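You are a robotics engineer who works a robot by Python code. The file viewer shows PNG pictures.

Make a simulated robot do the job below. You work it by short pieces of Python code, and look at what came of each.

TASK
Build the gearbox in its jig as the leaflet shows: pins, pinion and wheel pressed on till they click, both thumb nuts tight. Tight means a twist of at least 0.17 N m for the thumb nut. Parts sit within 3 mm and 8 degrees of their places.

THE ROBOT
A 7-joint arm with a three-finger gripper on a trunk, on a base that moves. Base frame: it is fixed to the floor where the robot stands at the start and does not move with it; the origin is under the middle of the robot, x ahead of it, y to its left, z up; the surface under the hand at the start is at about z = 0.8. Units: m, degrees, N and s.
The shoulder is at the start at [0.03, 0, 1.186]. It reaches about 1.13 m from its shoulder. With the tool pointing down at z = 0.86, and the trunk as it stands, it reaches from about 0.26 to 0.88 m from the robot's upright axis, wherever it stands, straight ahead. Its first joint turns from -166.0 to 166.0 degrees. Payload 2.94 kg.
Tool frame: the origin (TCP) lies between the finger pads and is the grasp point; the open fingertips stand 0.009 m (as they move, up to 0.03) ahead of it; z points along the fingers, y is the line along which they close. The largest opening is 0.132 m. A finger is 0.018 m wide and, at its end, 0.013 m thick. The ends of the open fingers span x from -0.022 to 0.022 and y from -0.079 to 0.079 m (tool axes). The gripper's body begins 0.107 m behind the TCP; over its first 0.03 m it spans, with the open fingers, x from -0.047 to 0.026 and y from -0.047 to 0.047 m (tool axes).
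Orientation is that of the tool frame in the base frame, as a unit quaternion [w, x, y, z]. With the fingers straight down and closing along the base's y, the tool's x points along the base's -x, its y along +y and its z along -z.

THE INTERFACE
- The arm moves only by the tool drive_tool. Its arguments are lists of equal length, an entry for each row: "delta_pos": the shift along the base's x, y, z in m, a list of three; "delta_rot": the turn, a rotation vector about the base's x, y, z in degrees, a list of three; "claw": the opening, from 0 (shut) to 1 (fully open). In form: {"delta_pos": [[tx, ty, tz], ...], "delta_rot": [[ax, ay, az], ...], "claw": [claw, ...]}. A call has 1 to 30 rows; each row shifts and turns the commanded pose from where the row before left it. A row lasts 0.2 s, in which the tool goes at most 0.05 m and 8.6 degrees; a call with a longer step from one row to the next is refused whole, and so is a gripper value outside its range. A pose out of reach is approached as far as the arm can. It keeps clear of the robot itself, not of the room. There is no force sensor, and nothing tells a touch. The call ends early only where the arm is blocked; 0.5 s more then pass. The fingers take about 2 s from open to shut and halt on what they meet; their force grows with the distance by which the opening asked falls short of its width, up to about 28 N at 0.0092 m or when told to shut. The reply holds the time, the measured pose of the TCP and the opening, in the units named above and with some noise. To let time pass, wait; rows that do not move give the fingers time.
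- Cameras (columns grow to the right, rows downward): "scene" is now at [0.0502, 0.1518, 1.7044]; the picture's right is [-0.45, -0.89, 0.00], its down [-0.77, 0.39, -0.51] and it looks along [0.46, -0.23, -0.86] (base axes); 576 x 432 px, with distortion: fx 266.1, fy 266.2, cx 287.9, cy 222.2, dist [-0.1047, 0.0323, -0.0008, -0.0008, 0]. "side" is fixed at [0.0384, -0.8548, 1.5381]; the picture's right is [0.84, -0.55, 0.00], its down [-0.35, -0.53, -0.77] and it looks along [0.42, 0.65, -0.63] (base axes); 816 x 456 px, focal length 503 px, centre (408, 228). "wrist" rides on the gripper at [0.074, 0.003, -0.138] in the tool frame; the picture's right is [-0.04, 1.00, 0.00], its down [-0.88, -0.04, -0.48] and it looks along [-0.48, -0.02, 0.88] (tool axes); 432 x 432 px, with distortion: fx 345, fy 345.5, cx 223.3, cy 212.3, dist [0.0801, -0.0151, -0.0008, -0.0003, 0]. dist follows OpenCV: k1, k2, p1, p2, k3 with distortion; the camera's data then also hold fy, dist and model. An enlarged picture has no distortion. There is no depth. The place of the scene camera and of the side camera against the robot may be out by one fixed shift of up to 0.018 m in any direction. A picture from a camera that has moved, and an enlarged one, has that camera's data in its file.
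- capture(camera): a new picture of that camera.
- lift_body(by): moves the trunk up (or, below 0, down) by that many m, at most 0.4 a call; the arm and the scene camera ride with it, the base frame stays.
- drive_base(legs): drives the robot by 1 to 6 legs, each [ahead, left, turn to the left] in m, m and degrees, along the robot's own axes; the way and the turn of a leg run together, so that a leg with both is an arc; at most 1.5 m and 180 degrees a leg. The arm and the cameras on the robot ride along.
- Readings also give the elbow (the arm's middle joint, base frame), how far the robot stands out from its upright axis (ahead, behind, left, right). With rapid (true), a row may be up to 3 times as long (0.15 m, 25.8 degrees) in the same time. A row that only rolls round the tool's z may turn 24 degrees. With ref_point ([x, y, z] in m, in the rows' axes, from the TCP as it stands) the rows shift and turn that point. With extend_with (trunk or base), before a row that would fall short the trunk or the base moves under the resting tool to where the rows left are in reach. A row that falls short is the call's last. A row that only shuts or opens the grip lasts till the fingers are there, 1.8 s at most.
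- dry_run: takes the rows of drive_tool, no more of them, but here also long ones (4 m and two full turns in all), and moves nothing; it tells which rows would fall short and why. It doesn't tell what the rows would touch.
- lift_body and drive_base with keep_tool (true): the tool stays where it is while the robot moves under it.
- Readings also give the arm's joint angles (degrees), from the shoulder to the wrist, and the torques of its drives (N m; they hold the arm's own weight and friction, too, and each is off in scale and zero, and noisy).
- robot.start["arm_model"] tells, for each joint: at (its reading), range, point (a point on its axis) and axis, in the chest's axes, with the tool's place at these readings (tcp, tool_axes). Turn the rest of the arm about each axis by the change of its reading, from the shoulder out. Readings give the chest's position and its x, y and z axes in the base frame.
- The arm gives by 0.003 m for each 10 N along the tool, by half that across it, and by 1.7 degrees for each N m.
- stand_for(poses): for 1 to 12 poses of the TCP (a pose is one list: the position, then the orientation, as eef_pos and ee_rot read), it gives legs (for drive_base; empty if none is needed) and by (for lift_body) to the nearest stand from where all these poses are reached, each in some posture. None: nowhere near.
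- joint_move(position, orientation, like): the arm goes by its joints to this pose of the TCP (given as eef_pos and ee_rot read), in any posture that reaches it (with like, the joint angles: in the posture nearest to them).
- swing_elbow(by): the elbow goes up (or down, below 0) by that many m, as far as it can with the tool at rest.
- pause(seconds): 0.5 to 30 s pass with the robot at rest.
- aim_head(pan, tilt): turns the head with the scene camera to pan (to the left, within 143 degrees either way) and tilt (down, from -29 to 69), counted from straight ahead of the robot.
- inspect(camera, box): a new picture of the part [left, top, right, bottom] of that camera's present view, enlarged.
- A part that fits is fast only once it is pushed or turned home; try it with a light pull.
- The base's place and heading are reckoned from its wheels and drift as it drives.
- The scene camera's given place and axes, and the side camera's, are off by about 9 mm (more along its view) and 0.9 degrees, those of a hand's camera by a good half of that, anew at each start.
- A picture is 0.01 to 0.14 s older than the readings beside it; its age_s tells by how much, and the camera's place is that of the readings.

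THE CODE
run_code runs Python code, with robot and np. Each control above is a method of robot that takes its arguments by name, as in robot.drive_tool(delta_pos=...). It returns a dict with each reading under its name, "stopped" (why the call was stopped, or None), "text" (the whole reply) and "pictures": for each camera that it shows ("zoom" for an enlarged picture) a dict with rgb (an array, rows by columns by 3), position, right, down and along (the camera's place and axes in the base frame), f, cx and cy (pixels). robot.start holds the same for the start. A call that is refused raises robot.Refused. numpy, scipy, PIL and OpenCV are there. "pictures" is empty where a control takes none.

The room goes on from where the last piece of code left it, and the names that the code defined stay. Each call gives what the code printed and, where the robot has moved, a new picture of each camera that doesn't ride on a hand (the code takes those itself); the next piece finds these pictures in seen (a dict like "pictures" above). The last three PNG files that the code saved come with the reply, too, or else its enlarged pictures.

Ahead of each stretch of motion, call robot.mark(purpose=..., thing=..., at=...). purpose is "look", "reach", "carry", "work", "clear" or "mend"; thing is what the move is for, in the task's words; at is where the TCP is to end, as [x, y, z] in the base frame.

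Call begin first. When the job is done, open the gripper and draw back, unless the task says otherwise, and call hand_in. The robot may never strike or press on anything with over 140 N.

Request:
begin()

```text
The code runs in /workdir/runs/start0.
time_s: 0.0
eef_pos: [0.463, -0.1845, 1.1059]
ee_rot: [-0.001, 0.0, 1.0, 0.0]
gripper_width: 0.1322
joint angles: [23.1, -1.8, 24.3, 105.8, 0.1, 51.6, -23.2]
joint torques: [0.2, -18.13, -23.03, -11.0, 0.19, 0.29, -0.4]
elbow: [0.1371, -0.0469, 1.6004]
trunk travel left (down, up): [-0.25, 0.29]
robot x, y, heading: [0.0017, -0.0026, 0.1]
stands out: [0.526, 0.27, 0.273, 0.272]
chest position: [0.0046, 0.0004, 1.1854]
chest axes: [[1.0, 0.0, -0.0033], [0.0, 1.0, 0.0002], [0.0033, -0.0002, 1.0]]
head pan, tilt: [-26.9, 59.0]
at 0 s; pictures: scene, side
```

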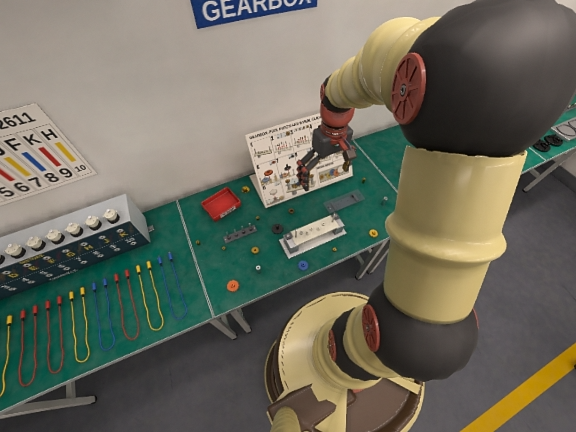

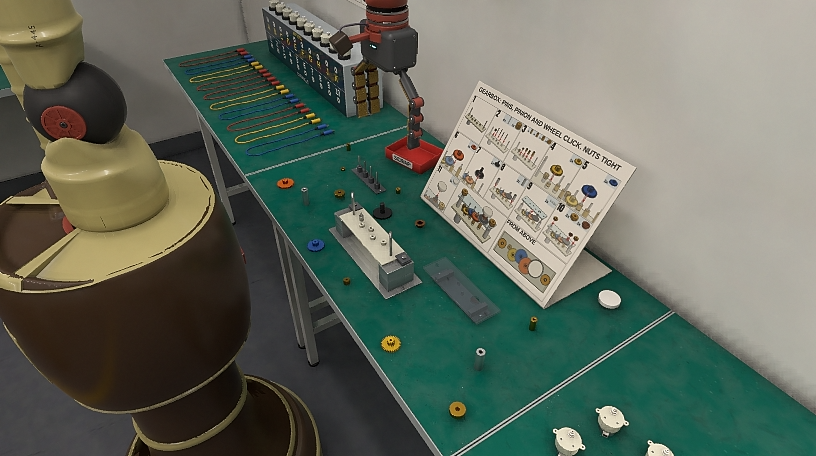

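```python
import numpy as np, cv2
from PIL import Image
print(robot.start.keys())
print(robot.start['arm_model'])
def save(p,name,scale=1):
    im=Image.fromarray(p['rgb'] if isinstance(p,dict) else p)
    if scale!=1: im=im.resize((int(im.width*scale),int(im.height*scale)),Image.LANCZOS)
    im.save(name)
r=robot.inspect(camera='side',box=[415,70,645,310]); print(r['text']); p=r['pictures']['zoom']; print(p['rgb'].shape, {k:v for k,v in p.items() if k!='rgb'}); save(p,'a.png')
r=robot.inspect(camera='scene',box=[240,105,370,215]); p=r['pictures']['zoom']; save(p,'b.png'); print(p['rgb'].shape)
r=robot.capture(camera='wrist'); p=r['pictures']['wrist']; save(p,'c.png',2); print({k:v for k,v in p.items() if k!='rgb'})
```

```text
dict_keys(['stopped', 'text', 'time_s', 'eef_pos', 'ee_rot', 'gripper_width', 'joint angles', 'joint torques', 'elbow', 'trunk travel left (down, up)', 'robot x, y, heading', 'stands out', 'chest position', 'chest axes', 'head pan, tilt', 'pictures', 'arm_model'])
{'at': [23.14, -1.83, 24.3, 105.78, 0.06, 51.63, -23.17], 'range': [[-164.0, 164.0], [-84.0, 118.0], [-26.0, 95.0], [2.0, 147.0], [-164.0, 164.0], [-115.0, 115.0], [-172.0, 172.0]], 'point': [[0.0267, 0.0002, -0.1768], [0.0261, 0.0003, 0.0012], [0.0188, 0.0031, 0.2246], [0.1321, -0.0455, 0.4157], [0.2513, -0.0964, 0.367], [0.4546, -0.183, 0.1939], [0.455, -0.183, 0.1239]], 'axis': [[0.0033, -0.0002, -1.0], [0.3929, 0.9196, 0.0011], [0.3929, 0.9196, 0.0011], [0.3929, 0.9196, 0.0011], [0.7241, -0.3087, -0.6167], [0.3935, 0.9193, 0.0019], [0.0054, -0.0003, -1.0]], 'slides': [False, False, False, False, False, False, False], 'tcp': [0.4561, -0.1831, -0.0741], 'tool_axes': [[-1.0, 0.0001, -0.0054], [0.0001, 1.0, -0.0003], [0.0054, -0.0003, -1.0]]}
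1.90 times; it has an f, cx and cy of its own
(456, 816, 3) {'position': array([ 0.0384, -0.8548,  1.5381]), 'right': array([ 0.8355, -0.5495,  0.    ]), 'down': array([-0.3486, -0.53  , -0.773 ]), 'along': array([ 0.4248,  0.6459, -0.6344]), 'f': 955.5, 'cx': 176.2, 'cy': 300.2, 'age_s': 0.108}
(435, 576, 3)
{'position': array([ 0.3916, -0.1808,  1.2454]), 'right': array([ 4.240e-02,  9.991e-01, -3.000e-04]), 'down': array([ 0.8791, -0.0372,  0.4751]), 'along': array([ 0.4747, -0.0204, -0.8799]), 'f': 345.0, 'cx': 223.3, 'cy': 212.3, 'fy': 345.5, 'dist': array([ 0.0801, -0.0151, -0.0008, -0.0003,  0.    ]), 'model': 'radial', 'age_s': 0.021}
at 0 s; pictures: a.png, b.png, c.png
```

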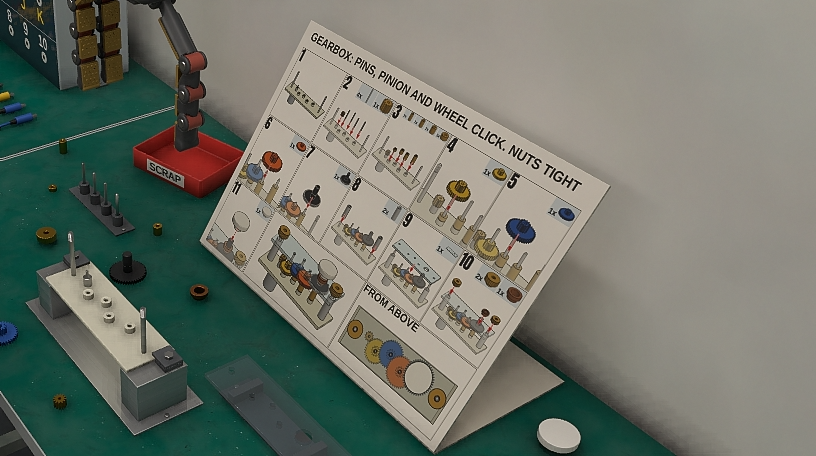

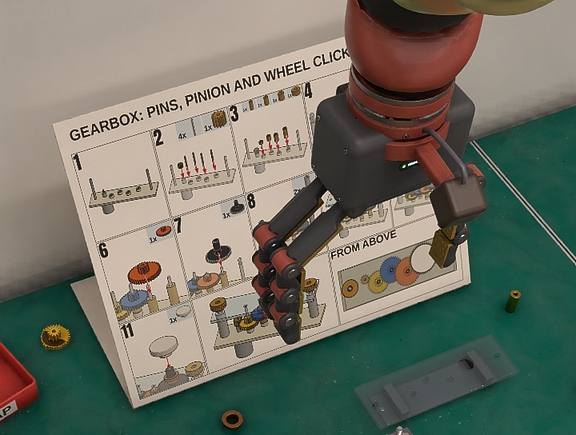

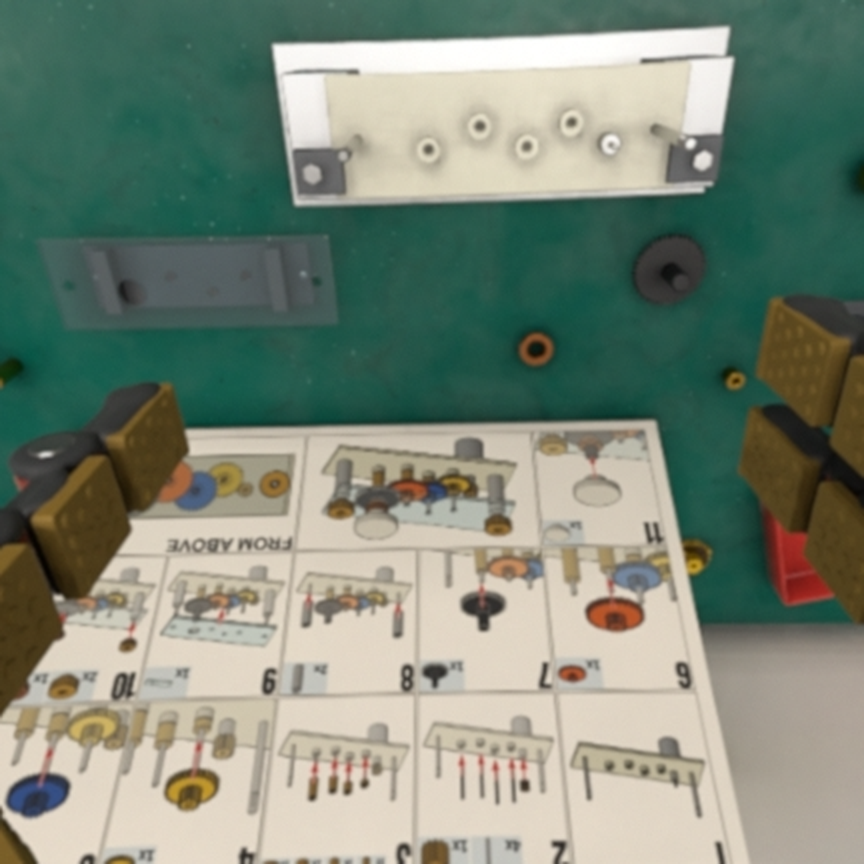

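```python
def zoom(cam,box,name=None,scale=1):
    r=robot.inspect(camera=cam,box=list(map(float,box))); p=r['pictures']['zoom']
    if name: save(p,name,scale)
    return p
p=zoom('side',[460,90,596,166],'a.png',1.5)
p=zoom('side',[510,135,646,211],'b.png',1.5)
p=zoom('side',[420,140,556,216],'c.png',1.5)
print(p['f'])
```

```text
3017.5
at 0 s; pictures: a.png, b.png, c.png
```

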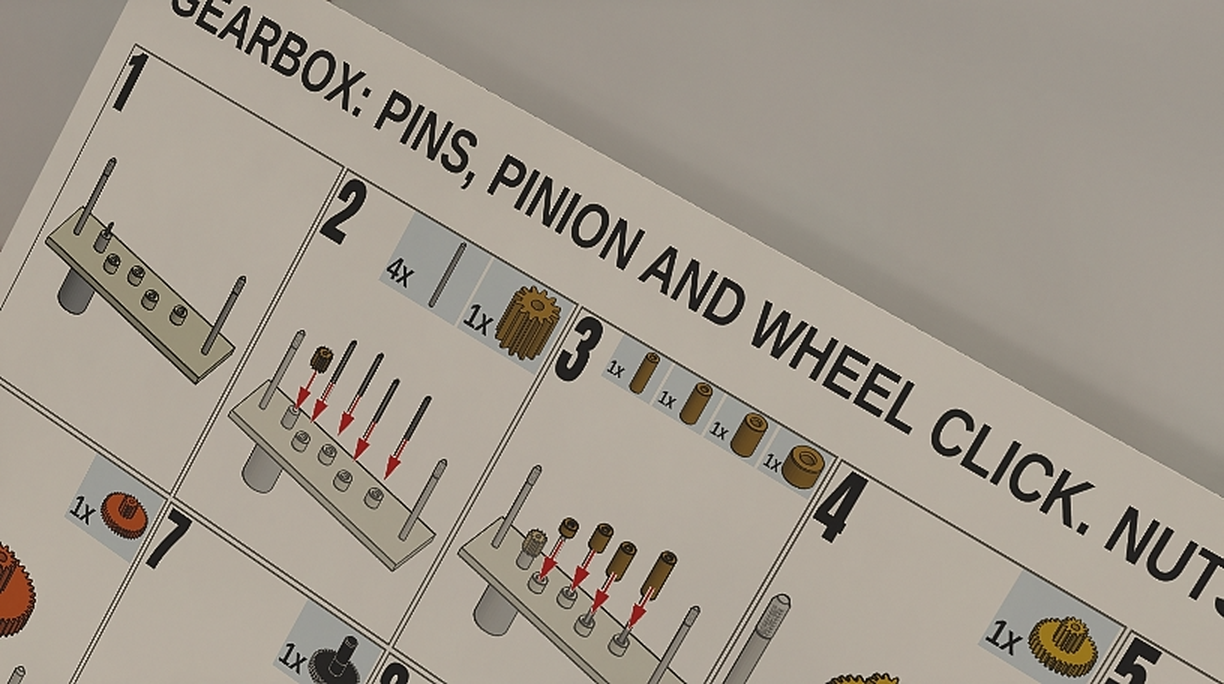

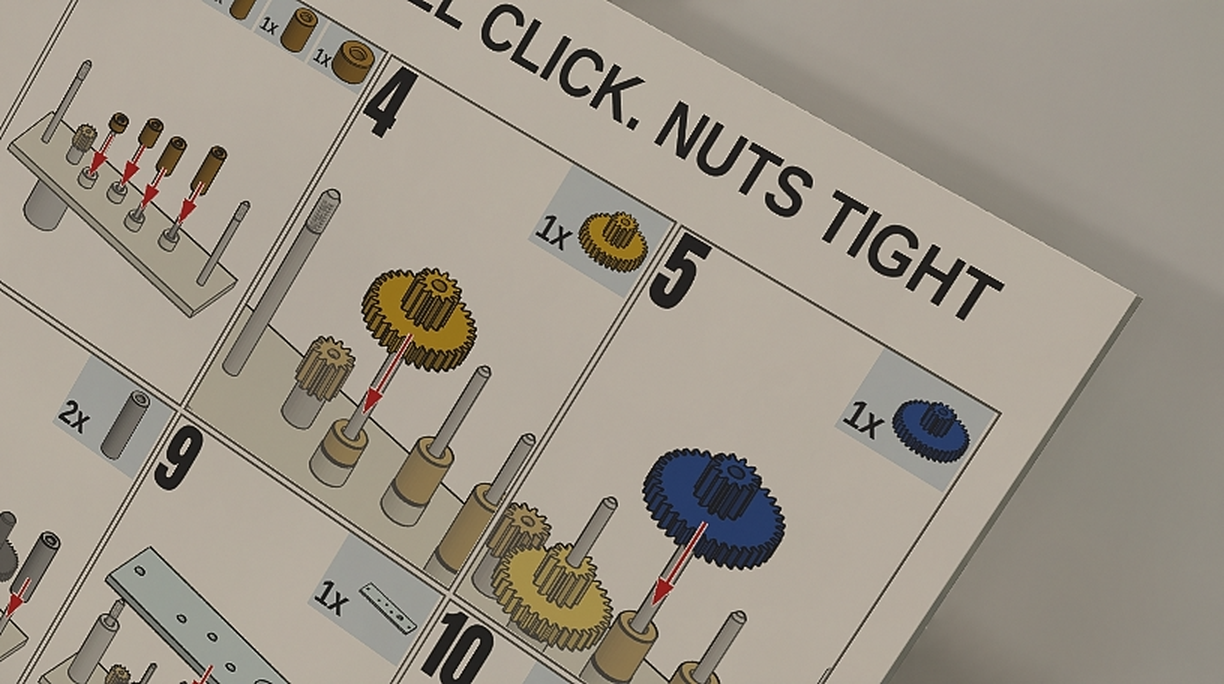

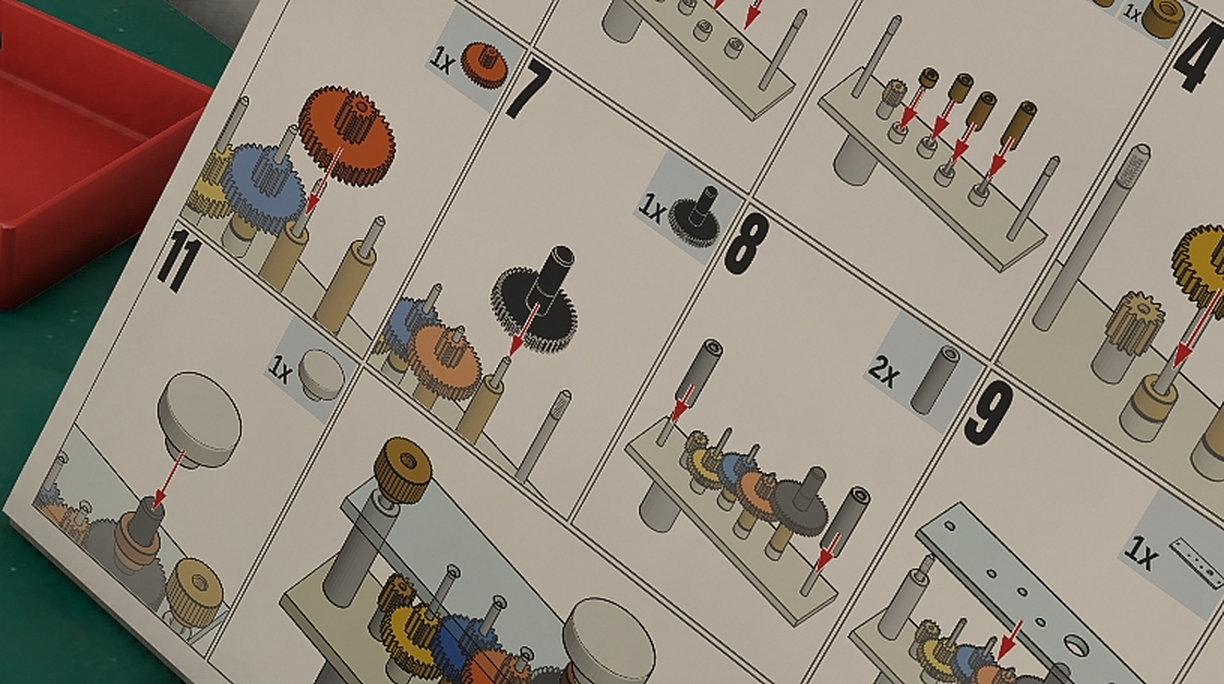

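```python
p=zoom('side',[490,180,626,256],'a.png',1.5)
p=zoom('side',[430,185,566,261],'b.png',1.5)
p=zoom('side',[470,220,606,296],'c.png',1.5)
```

```text
at 0 s; pictures: a.png, b.png, c.png
```

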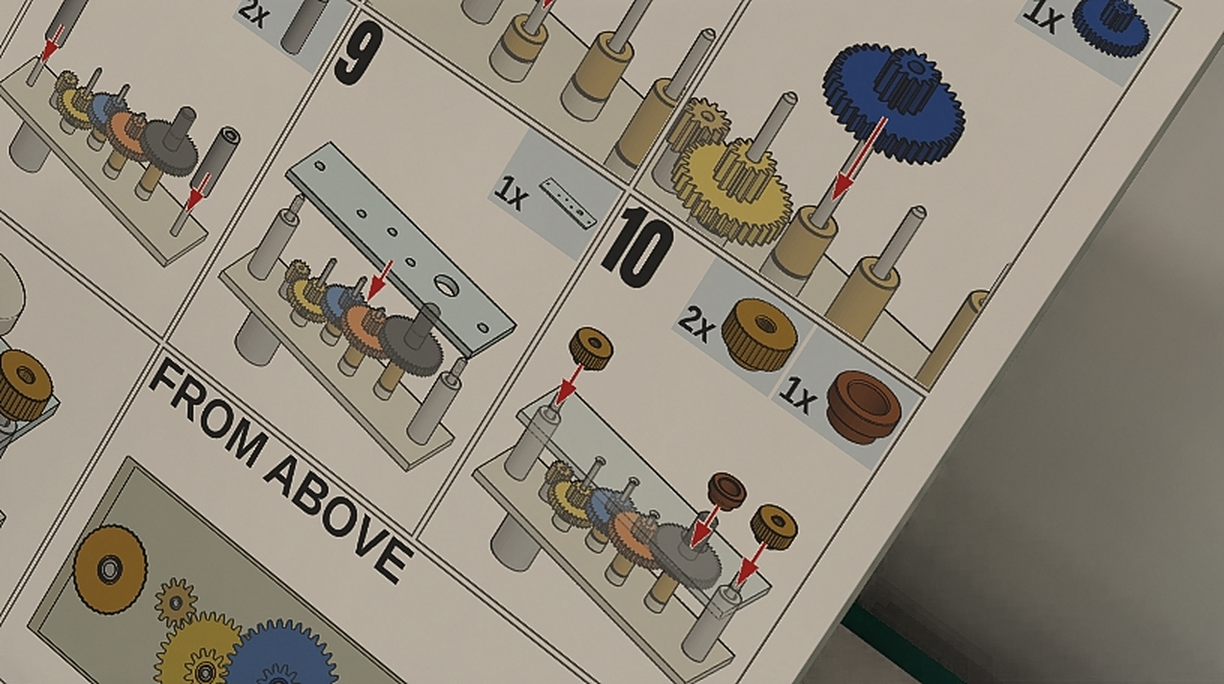

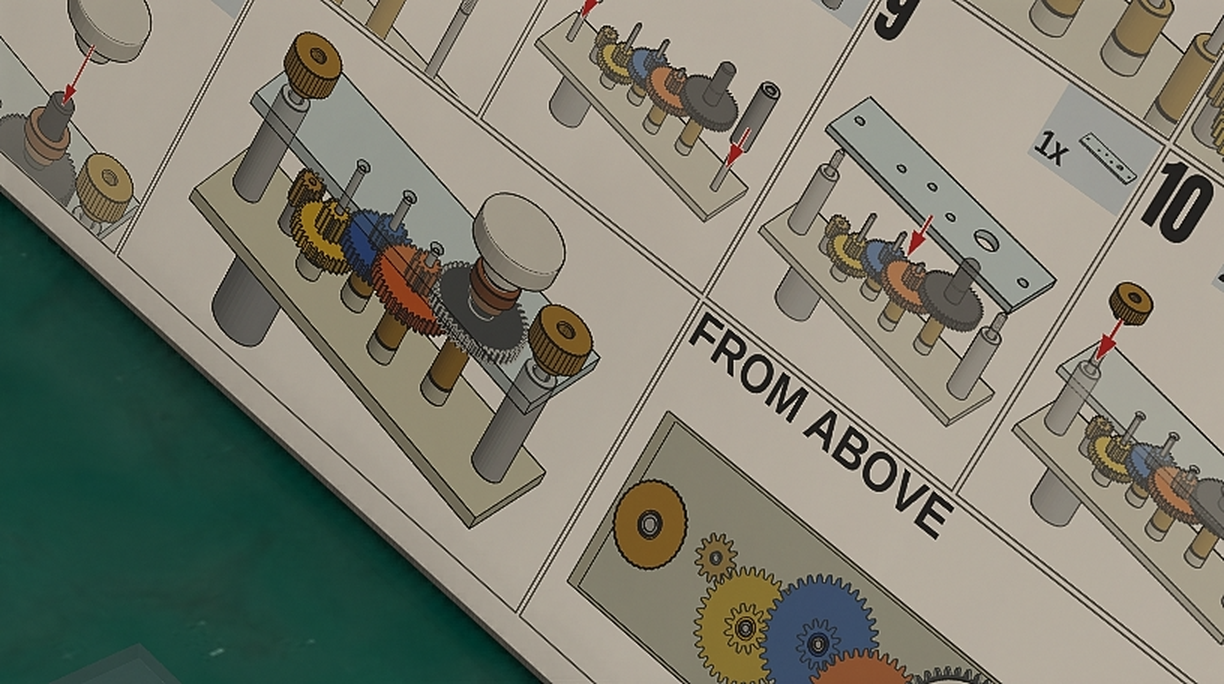

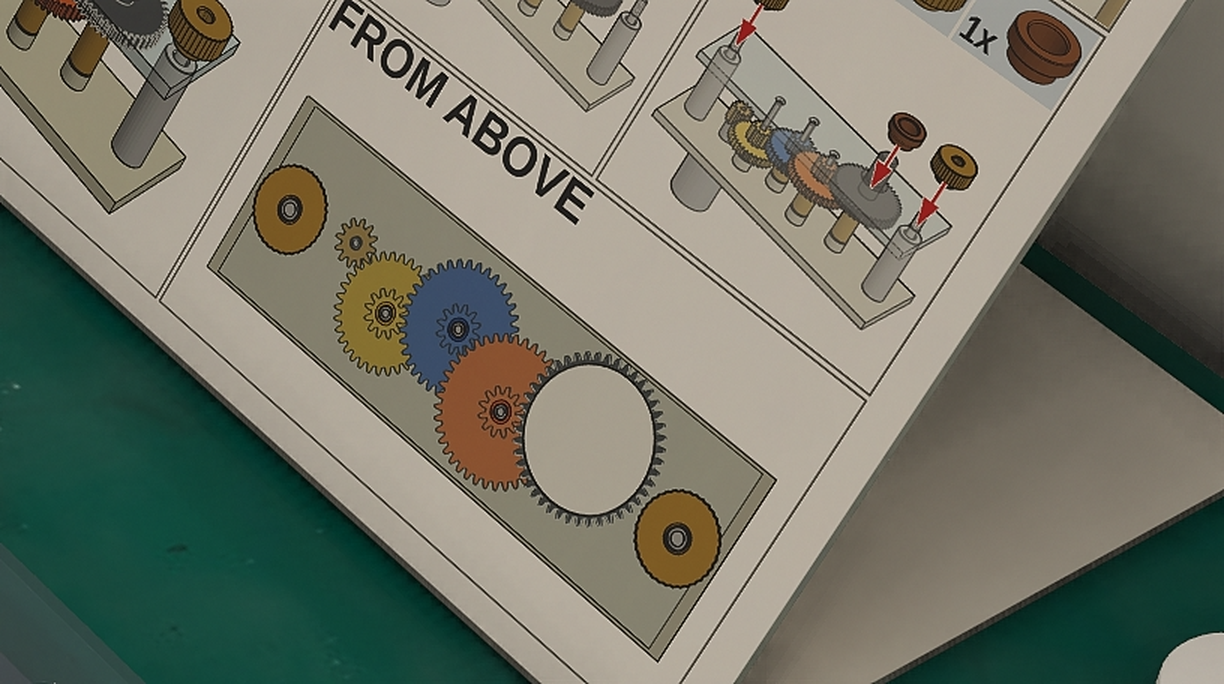

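```python
p=zoom('side',[270,135,440,230],'a.png',1.5)
p=zoom('side',[290,190,480,300],'b.png',1.5)
p=zoom('side',[360,250,660,430],'c.png',1.5)
```

```text
at 0 s; pictures: a.png, b.png, c.png
```

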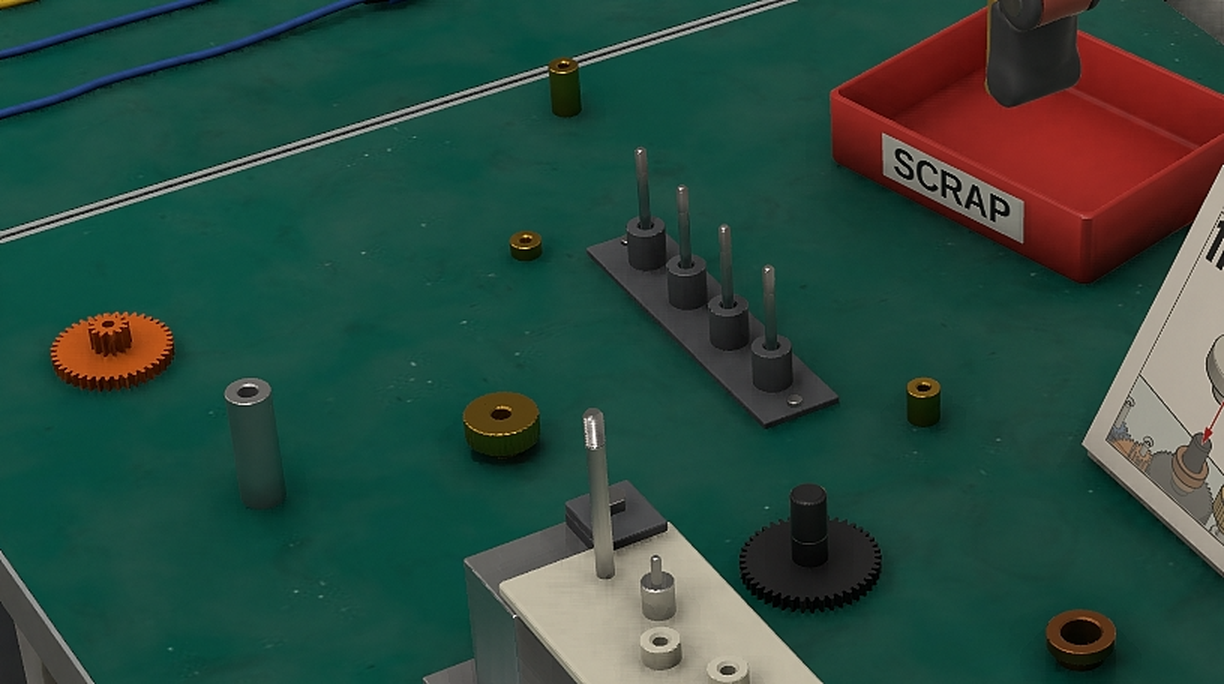

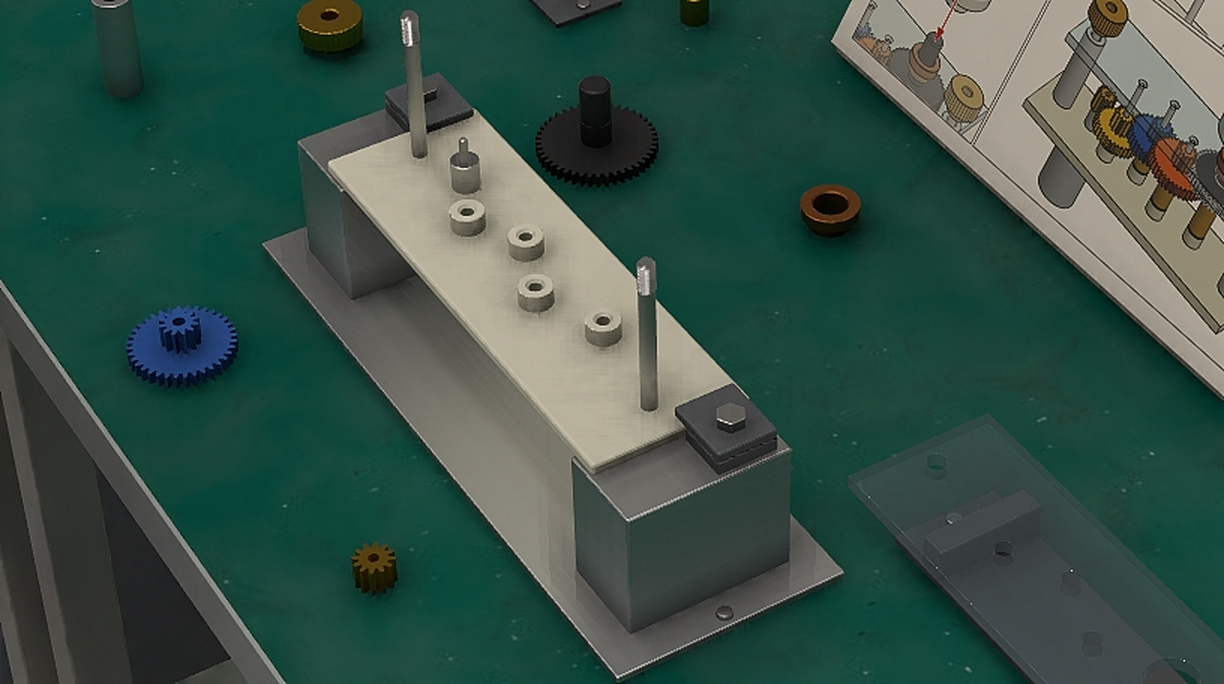

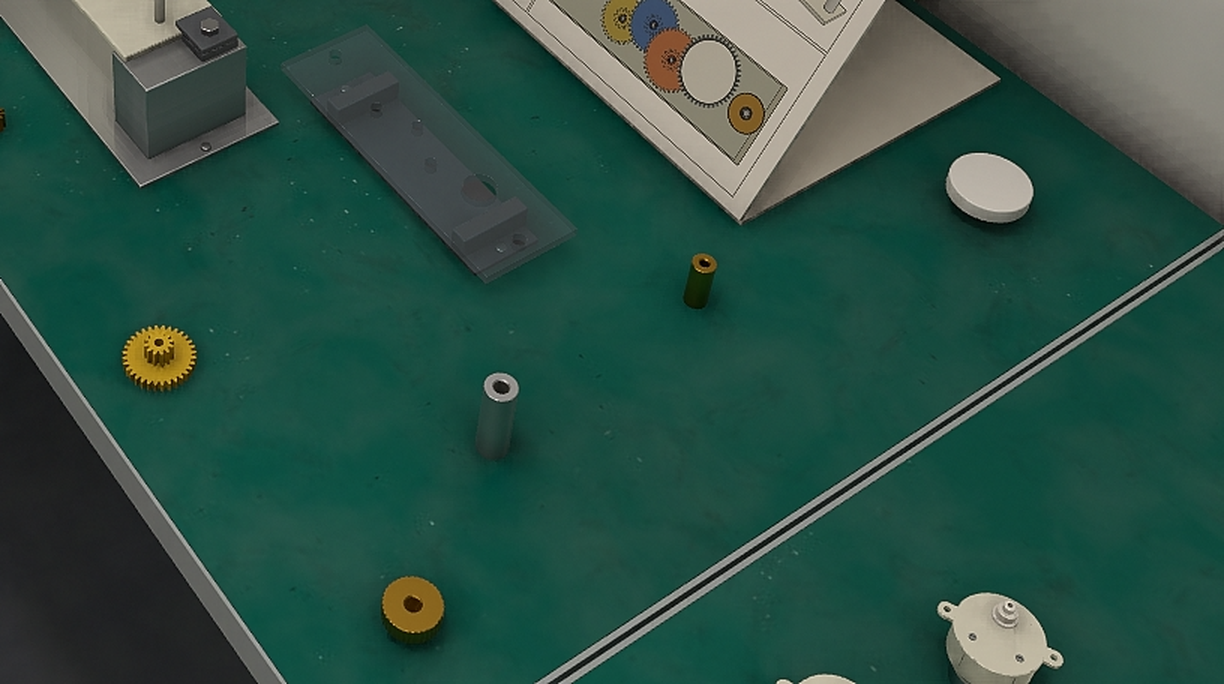

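```python
p=zoom('scene',[185,180,305,270],'a.png',2)
p=zoom('scene',[215,215,335,305],'b.png',2)
p=zoom('scene',[290,165,410,255],'c.png',2)
```

```text
at 0 s; pictures: a.png, b.png, c.png
```

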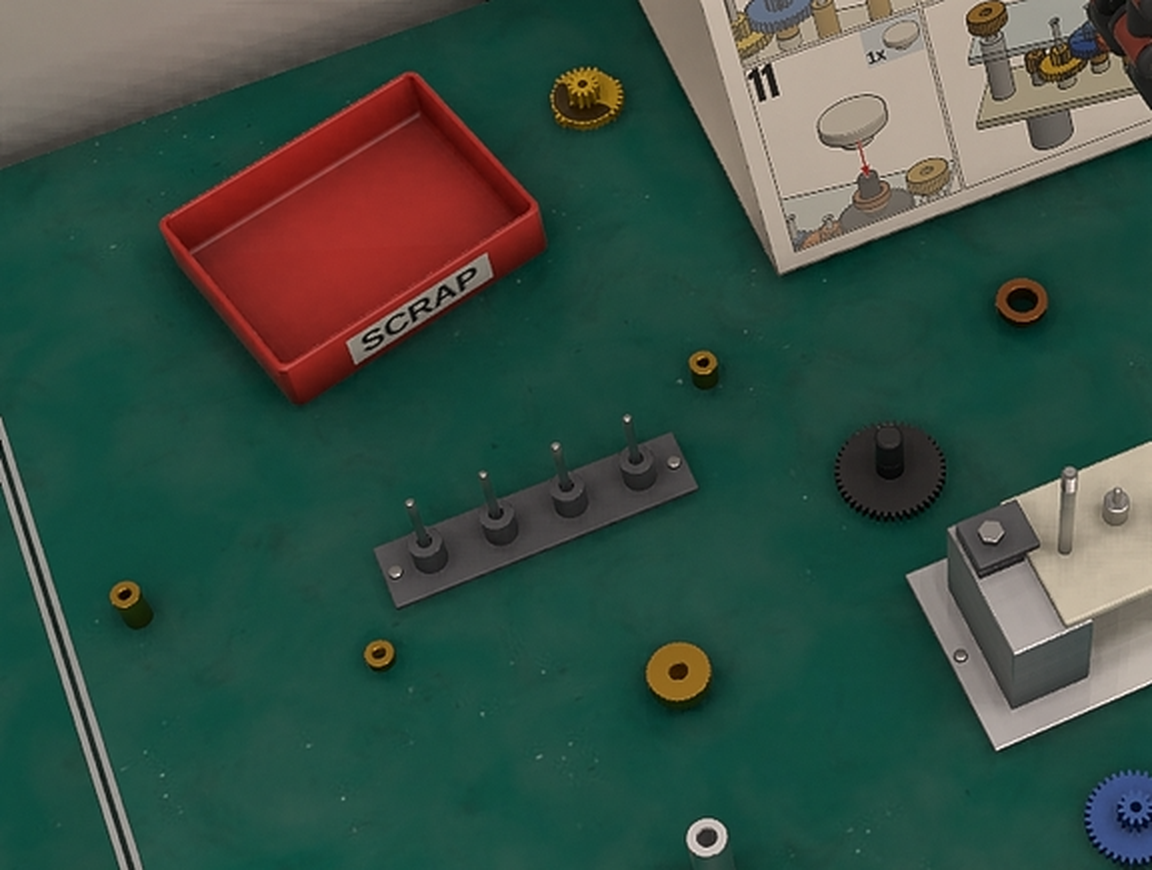

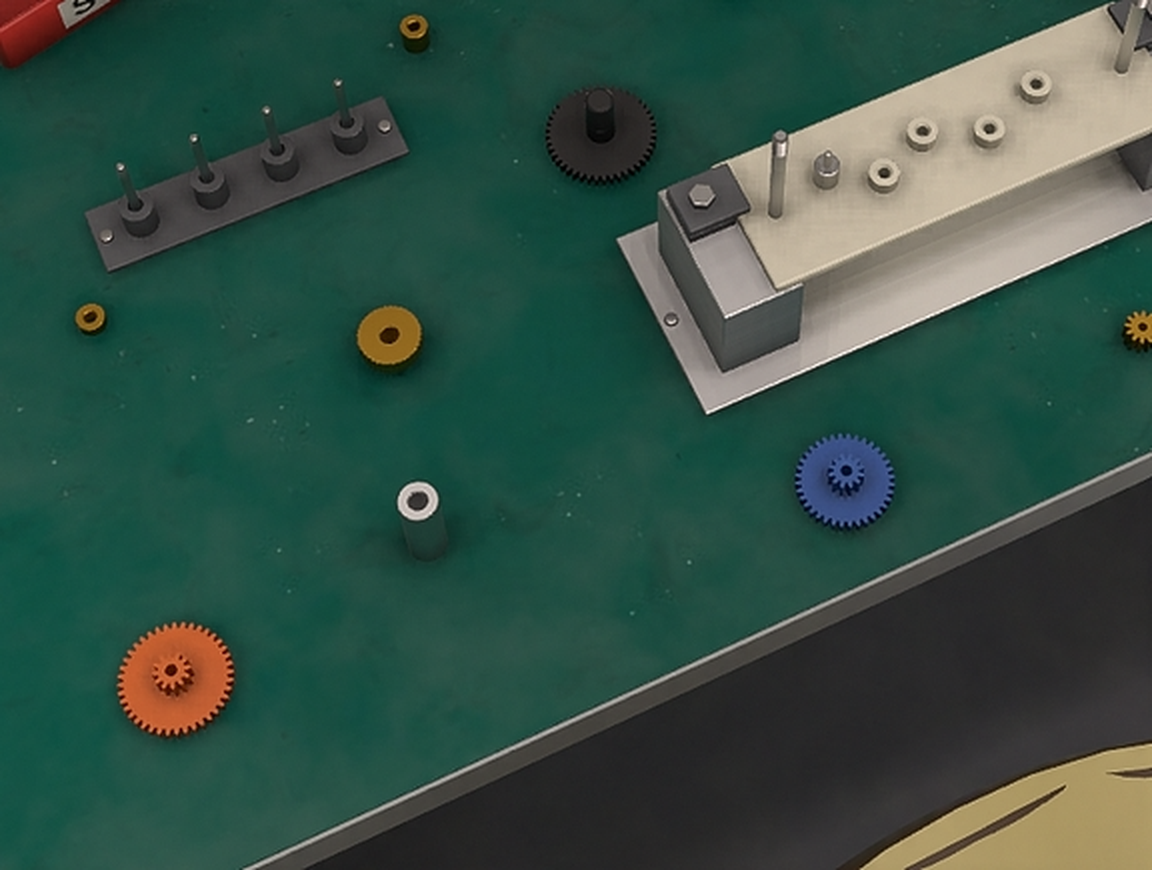

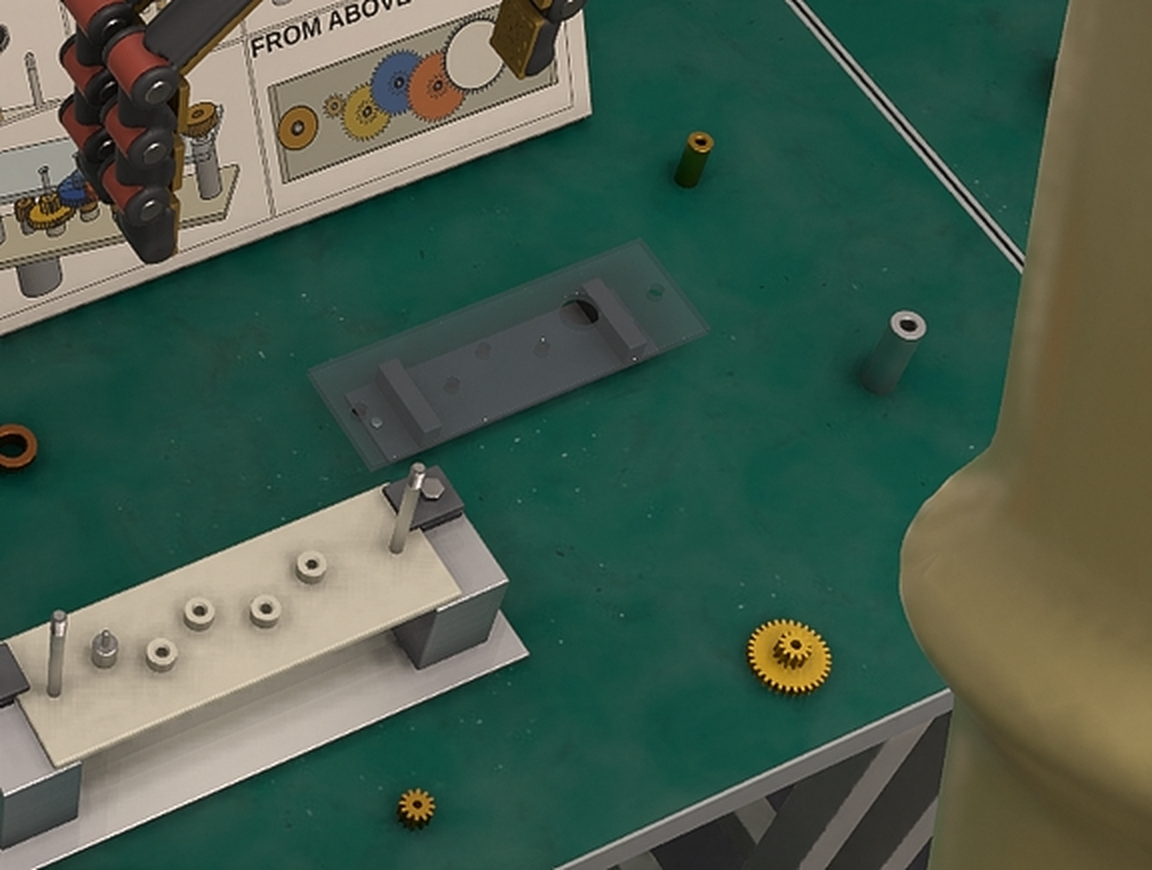

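```python
def tile(ims,name,cols=None,h=None):
    ims=[i['rgb'] if isinstance(i,dict) else i for i in ims]
    if h: ims=[cv2.resize(i,(int(i.shape[1]*h/i.shape[0]),h),interpolation=cv2.INTER_CUBIC) for i in ims]
    cols=cols or len(ims)
    H=max(i.shape[0] for i in ims); W=max(i.shape[1] for i in ims)
    rows=(len(ims)+cols-1)//cols
    out=np.zeros((H*rows,W*cols,3),np.uint8)
    for k,i in enumerate(ims):
        out[(k//cols)*H:(k//cols)*H+i.shape[0],(k%cols)*W:(k%cols)*W+i.shape[1]]=i
    Image.fromarray(out).save(name)
a=zoom('scene',[232,178,262,200]); b=zoom('scene',[358,222,388,244])
tile([a,b],'a.png')
p=zoom('side',[320,30,460,160],'b.png',2)
for i in range(5):
    r=robot.capture(camera='wrist'); p=r['pictures']['wrist']
    print(r.get('eef_pos'),r.get('ee_rot'),r.get('gripper_width'),p['position'],p['along'],p['right'])
print(r['text'])
a=zoom('wrist',[0,170,130,300]); b=zoom('wrist',[302,130,432,260]); tile([a,b],'c.png',h=648)
```

```text
None None None [ 0.3916 -0.1808  1.2454] [ 0.4747 -0.0204 -0.8799] [ 4.240e-02  9.991e-01 -3.000e-04]
None None None [ 0.3916 -0.1808  1.2454] [ 0.4747 -0.0204 -0.8799] [ 4.240e-02  9.991e-01 -3.000e-04]
None None None [ 0.3916 -0.1808  1.2454] [ 0.4747 -0.0204 -0.8799] [ 4.240e-02  9.991e-01 -3.000e-04]
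None None None [ 0.3916 -0.1808  1.2454] [ 0.4747 -0.0204 -0.8799] [ 4.240e-02  9.991e-01 -3.000e-04]
None None None [ 0.3916 -0.1808  1.2454] [ 0.4747 -0.0204 -0.8799] [ 4.240e-02  9.991e-01 -3.000e-04]
taken
at 0 s; pictures: a.png, b.png, c.png
```

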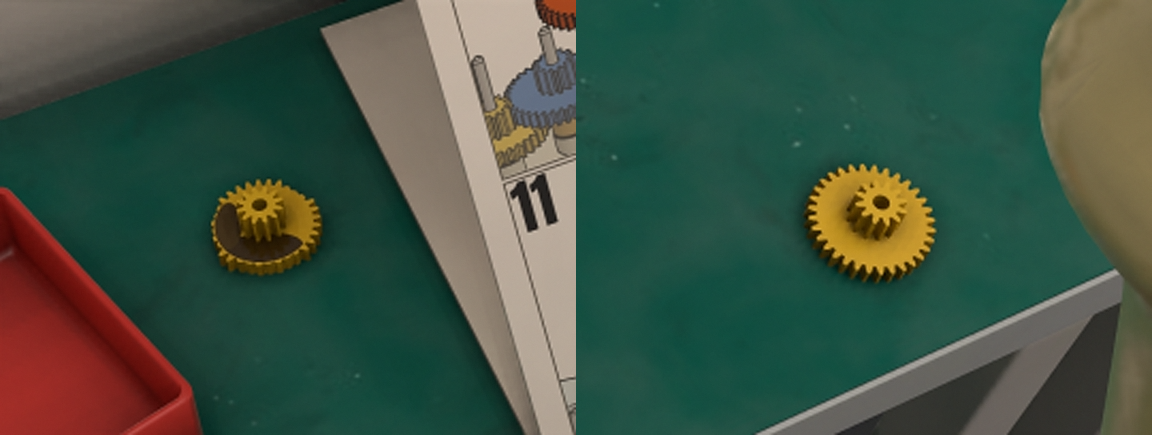

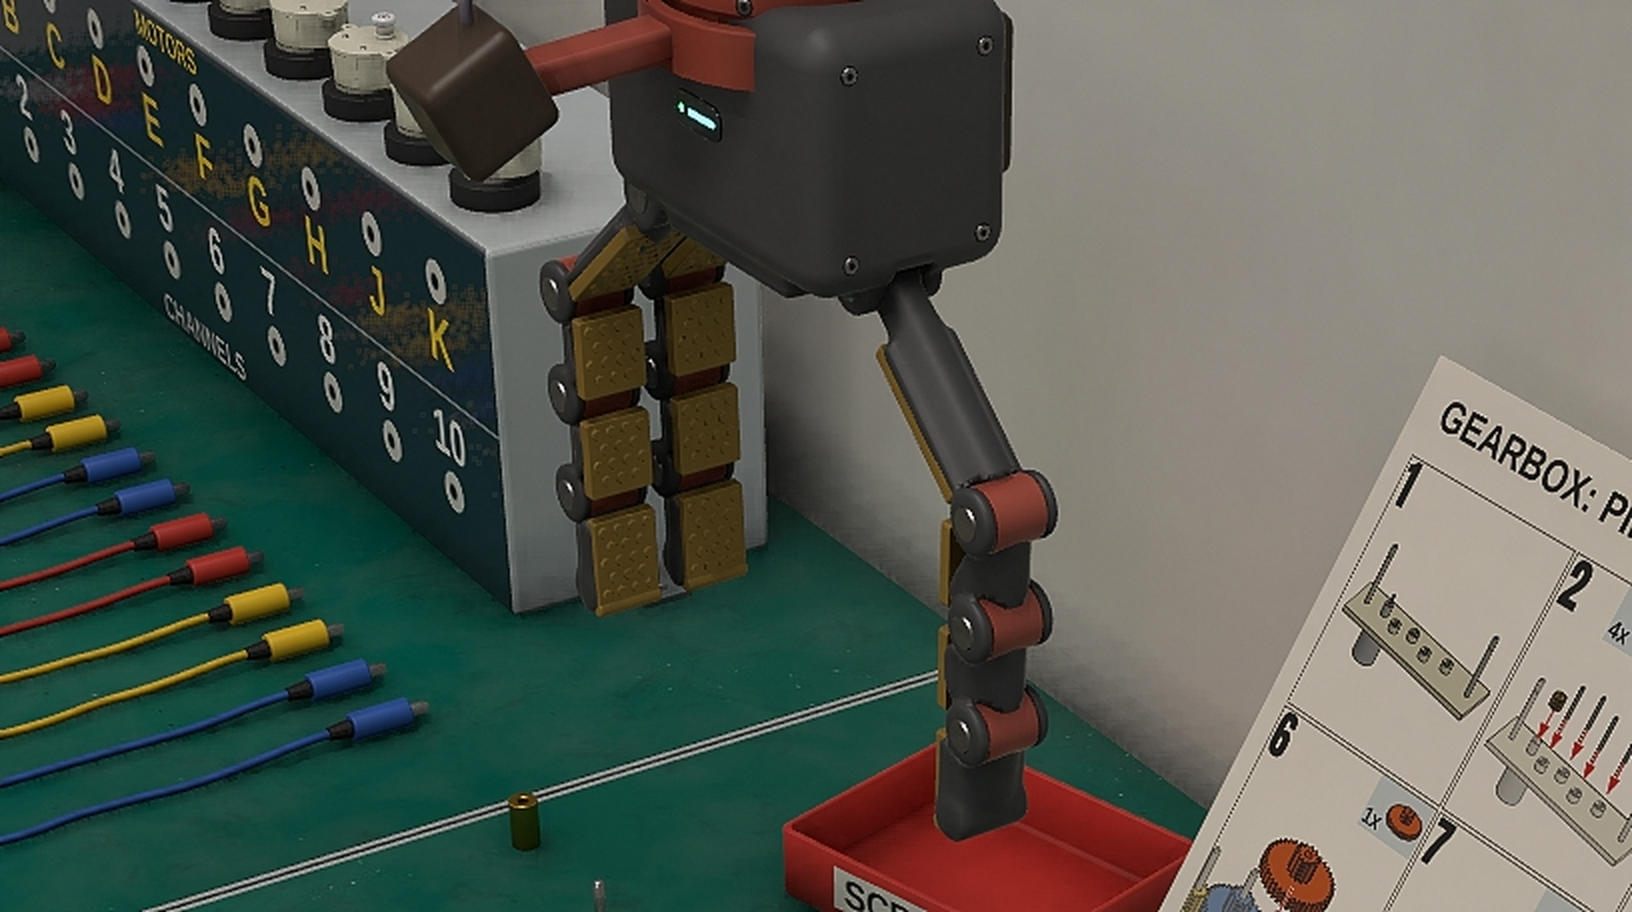

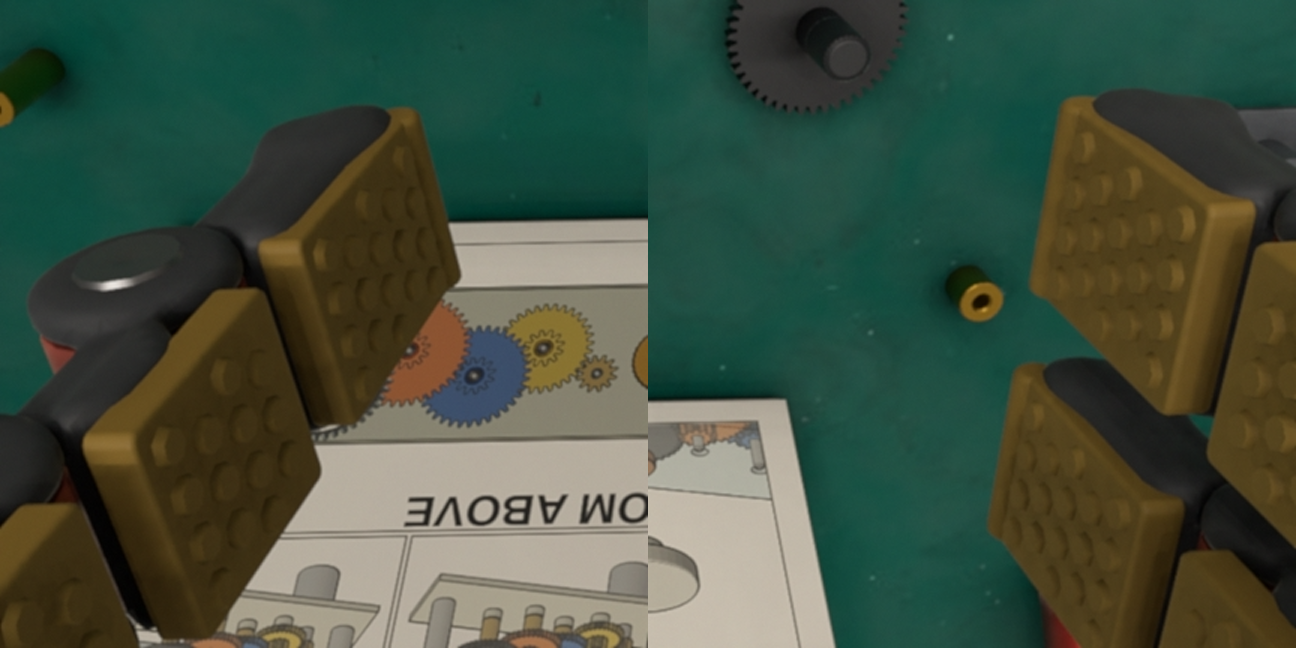

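```python
from scipy.spatial.transform import Rotation as Rot
from scipy.optimize import least_squares
np.set_printoptions(precision=4,suppress=True,linewidth=160)
def camR(p):
    R=np.array([p['right'],p['down'],p['along']],float).T
    U,S,Vt=np.linalg.svd(R); return U@Vt
def ray(p,uv):
    d=camR(p)@np.array([(uv[0]-p['cx'])/p['f'],(uv[1]-p['cy'])/p.get('fy',p['f']),1.]); return np.array(p['position'],float),d/np.linalg.norm(d)
def tri(rays):
    A=np.zeros((3,3));b=np.zeros(3)
    for o,d in rays:
        M=np.eye(3)-np.outer(d,d);A+=M;b+=M@o
    X=np.linalg.solve(A,b)
    return X,[np.linalg.norm(np.cross(X-o,d)) for o,d in rays]
def atz(r,z): o,d=r; return o+d*(z-o[2])/d[2]
def proj(p,X):
    c=(np.atleast_2d(X)-p['position'])@camR(p)
    x=c[:,0]/c[:,2];y=c[:,1]/c[:,2]
    if p.get('dist') is not None:
        k1,k2,p1,p2,k3=p['dist'];r2=x*x+y*y;g=1+k1*r2+k2*r2*r2+k3*r2**3
        x,y=x*g+2*p1*x*y+p2*(r2+2*x*x),y*g+p1*(r2+2*y*y)+2*p2*x*y
    uv=np.c_[p['cx']+p['f']*x,p['cy']+p.get('fy',p['f'])*y]
    return uv[0] if np.ndim(X)==1 else uv
SA=zoom('side',[270,135,440,230]);SB=zoom('side',[290,190,480,300]);SC=zoom('side',[360,250,660,430])
CA=zoom('scene',[185,180,305,270]);CB=zoom('scene',[215,215,335,305]);CC=zoom('scene',[290,165,410,255])
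obs={}
def add(p,s,d):
    for k,v in d.items(): obs.setdefault(k,[]).append((p,(np.array(v)+.5)/s-.5))
add(SA,1.5,dict(sp3=(563,65),sp1=(525,240),pin1=(641,149),pin2=(683,186),pin3=(725,227),pin4=(768,267),orange=(109,324),pilA=(247,391),nutA=(500,413),sp2=(923,387),black=(808,494),bush=(1081,632),studL=(593,411),shaft=(656,557)))
add(SB,1.5,dict(b1=(467,211),b2=(525,237),b3=(535,287),b4=(602,321),studR=(646,260),blue=(179,321),pinion=(374,557)))
add(SC,1.5,dict(yellow=(159,342),pilB=(501,386),nutB=(413,603),sp4=(704,263),wheel=(990,181),cL=(336,56),c1=(376,106),c2=(418,127),c3=(430,163),c4=(479,189),cR=(519,239)))
add(CA,2,dict(sp3=(125,594),sp1=(379,653),pin1=(410,502),pin2=(484,474),pin3=(556,446),pin4=(627,418),sp2=(703,362),nutA=(678,671),black=(888,437),bush=(1021,299),pilA=(706,837),studL=(1070,471)))
add(CB,2,dict(orange=(171,670),blue=(846,470),b1=(884,173),b2=(922,131),b3=(989,129),b4=(1036,84),shaft=(827,153)))
add(CC,2,dict(studR=(417,468),pinion=(417,804),yellow=(795,645),pilB=(908,324),sp4=(700,141),cL=(358,410),c1=(452,384),c2=(483,350),c3=(542,347),c4=(579,311),cR=(656,292)))
P0={}
for k,v in obs.items():
    if len(v)>1:
        X,e=tri([ray(*o) for o in v]);P0[k]=X;print(k,X,np.array(e))
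    else: print(k,atz(ray(*v[0]),0.82))
```

```text
sp3 [0.575  0.2506 0.8432] [0.0073 0.0073]
sp1 [0.5171 0.1733 0.826 ] [0.0075 0.0075]
pin1 [0.5489 0.1404 0.8697] [0.0062 0.0062]
pin2 [0.5487 0.1111 0.8691] [0.0056 0.0056]
pin3 [0.5487 0.082  0.8677] [0.0056 0.0056]
pin4 [0.5485 0.0529 0.8671] [0.0054 0.0054]
orange [0.3681 0.1943 0.8333] [0.0096 0.0096]
pilA [0.3776 0.0937 0.8594] [0.0085 0.0085]
nutA [0.4563 0.0745 0.8307] [0.0073 0.0073]
sp2 [0.5827 0.0103 0.8289] [0.0049 0.0049]
black [ 0.5083 -0.0385  0.844 ] [0.005 0.005]
bush [ 0.5568 -0.1224  0.8211] [0.004 0.004]
studL [ 0.4198 -0.0704  0.9302] [0.0055 0.0055]
shaft [ 0.4249 -0.094   0.8896] [0.0056 0.0056]
b1 [ 0.4145 -0.1133  0.8755] [0.0054 0.0054]
b2 [ 0.4243 -0.1352  0.8747] [0.0053 0.0053]
b3 [ 0.4142 -0.1586  0.8738] [0.0051 0.0051]
b4 [ 0.4238 -0.1849  0.8732] [0.0048 0.0048]
studR [ 0.4193 -0.2202  0.9251] [0.0039 0.0039]
blue [ 0.3309 -0.0557  0.8257] [0.0077 0.0077]
pinion [ 0.3352 -0.1883  0.8176] [0.0063 0.0063]
yellow [ 0.3285 -0.3643  0.8159] [0.0046 0.0046]
pilB [ 0.4285 -0.4864  0.8427] [0.0018 0.0018]
nutB [ 0.3391 -0.5388  0.82  ]
sp4 [ 0.5621 -0.4772  0.8283] [0.0002 0.0002]
wheel [ 0.7273 -0.5133  0.82  ]
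cL [ 0.5038 -0.261   0.8263] [0.0031 0.0031]
c1 [ 0.4978 -0.304   0.8267] [0.0023 0.0023]
c2 [ 0.508  -0.3267  0.8246] [0.0022 0.0022]
c3 [ 0.4976 -0.3502  0.8247] [0.0024 0.0024]
c4 [ 0.5079 -0.3767  0.8229] [0.002 0.002]
cR [ 0.5023 -0.4132  0.8227] [0.001 0.001]
at 0 s; pictures: 030_zoom.png, 031_zoom.png, 032_zoom.png
```

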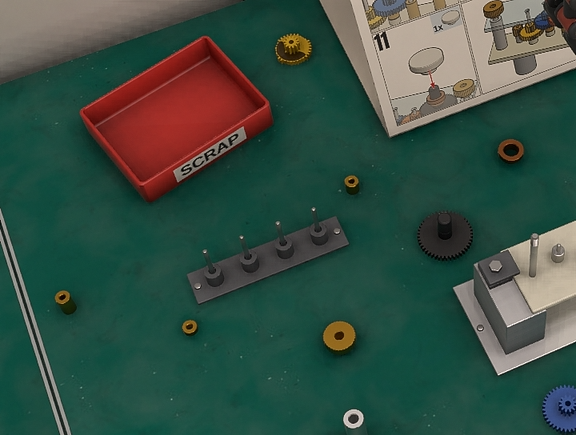

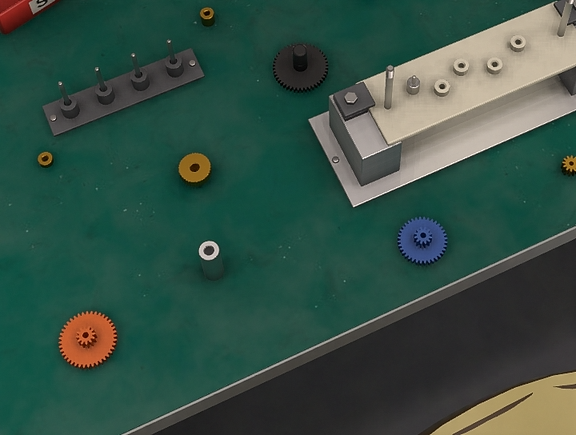

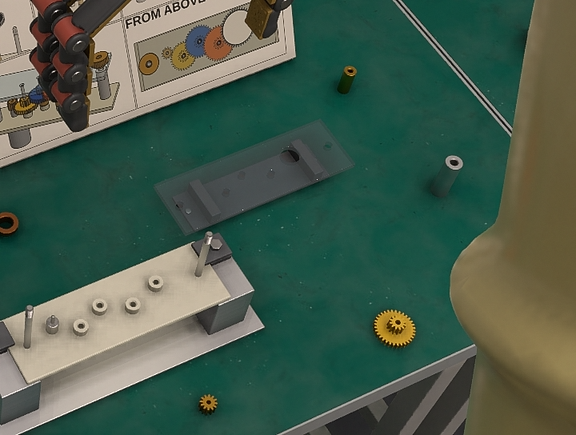

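```python
WA=zoom('wrist',[255,20,365,130],'a.png',2)
WB=zoom('wrist',[145,20,255,130],'b.png',2)
WC=zoom('wrist',[15,90,185,200],'c.png',2)
print(WA['rgb'].shape,WC['rgb'].shape,{k:v for k,v in WA.items() if k!='rgb'})
```

```text
(432, 432, 3) (432, 432, 3) {'position': array([ 0.3916, -0.1808,  1.2454]), 'right': array([ 0.0424,  0.9991, -0.0003]), 'down': array([ 0.8791, -0.0372,  0.4751]), 'along': array([ 0.4747, -0.0204, -0.8799]), 'f': 1375.4, 'cx': -123.7, 'cy': 750.5, 'age_s': 0.021}
at 0 s; pictures: a.png, b.png, c.png
```

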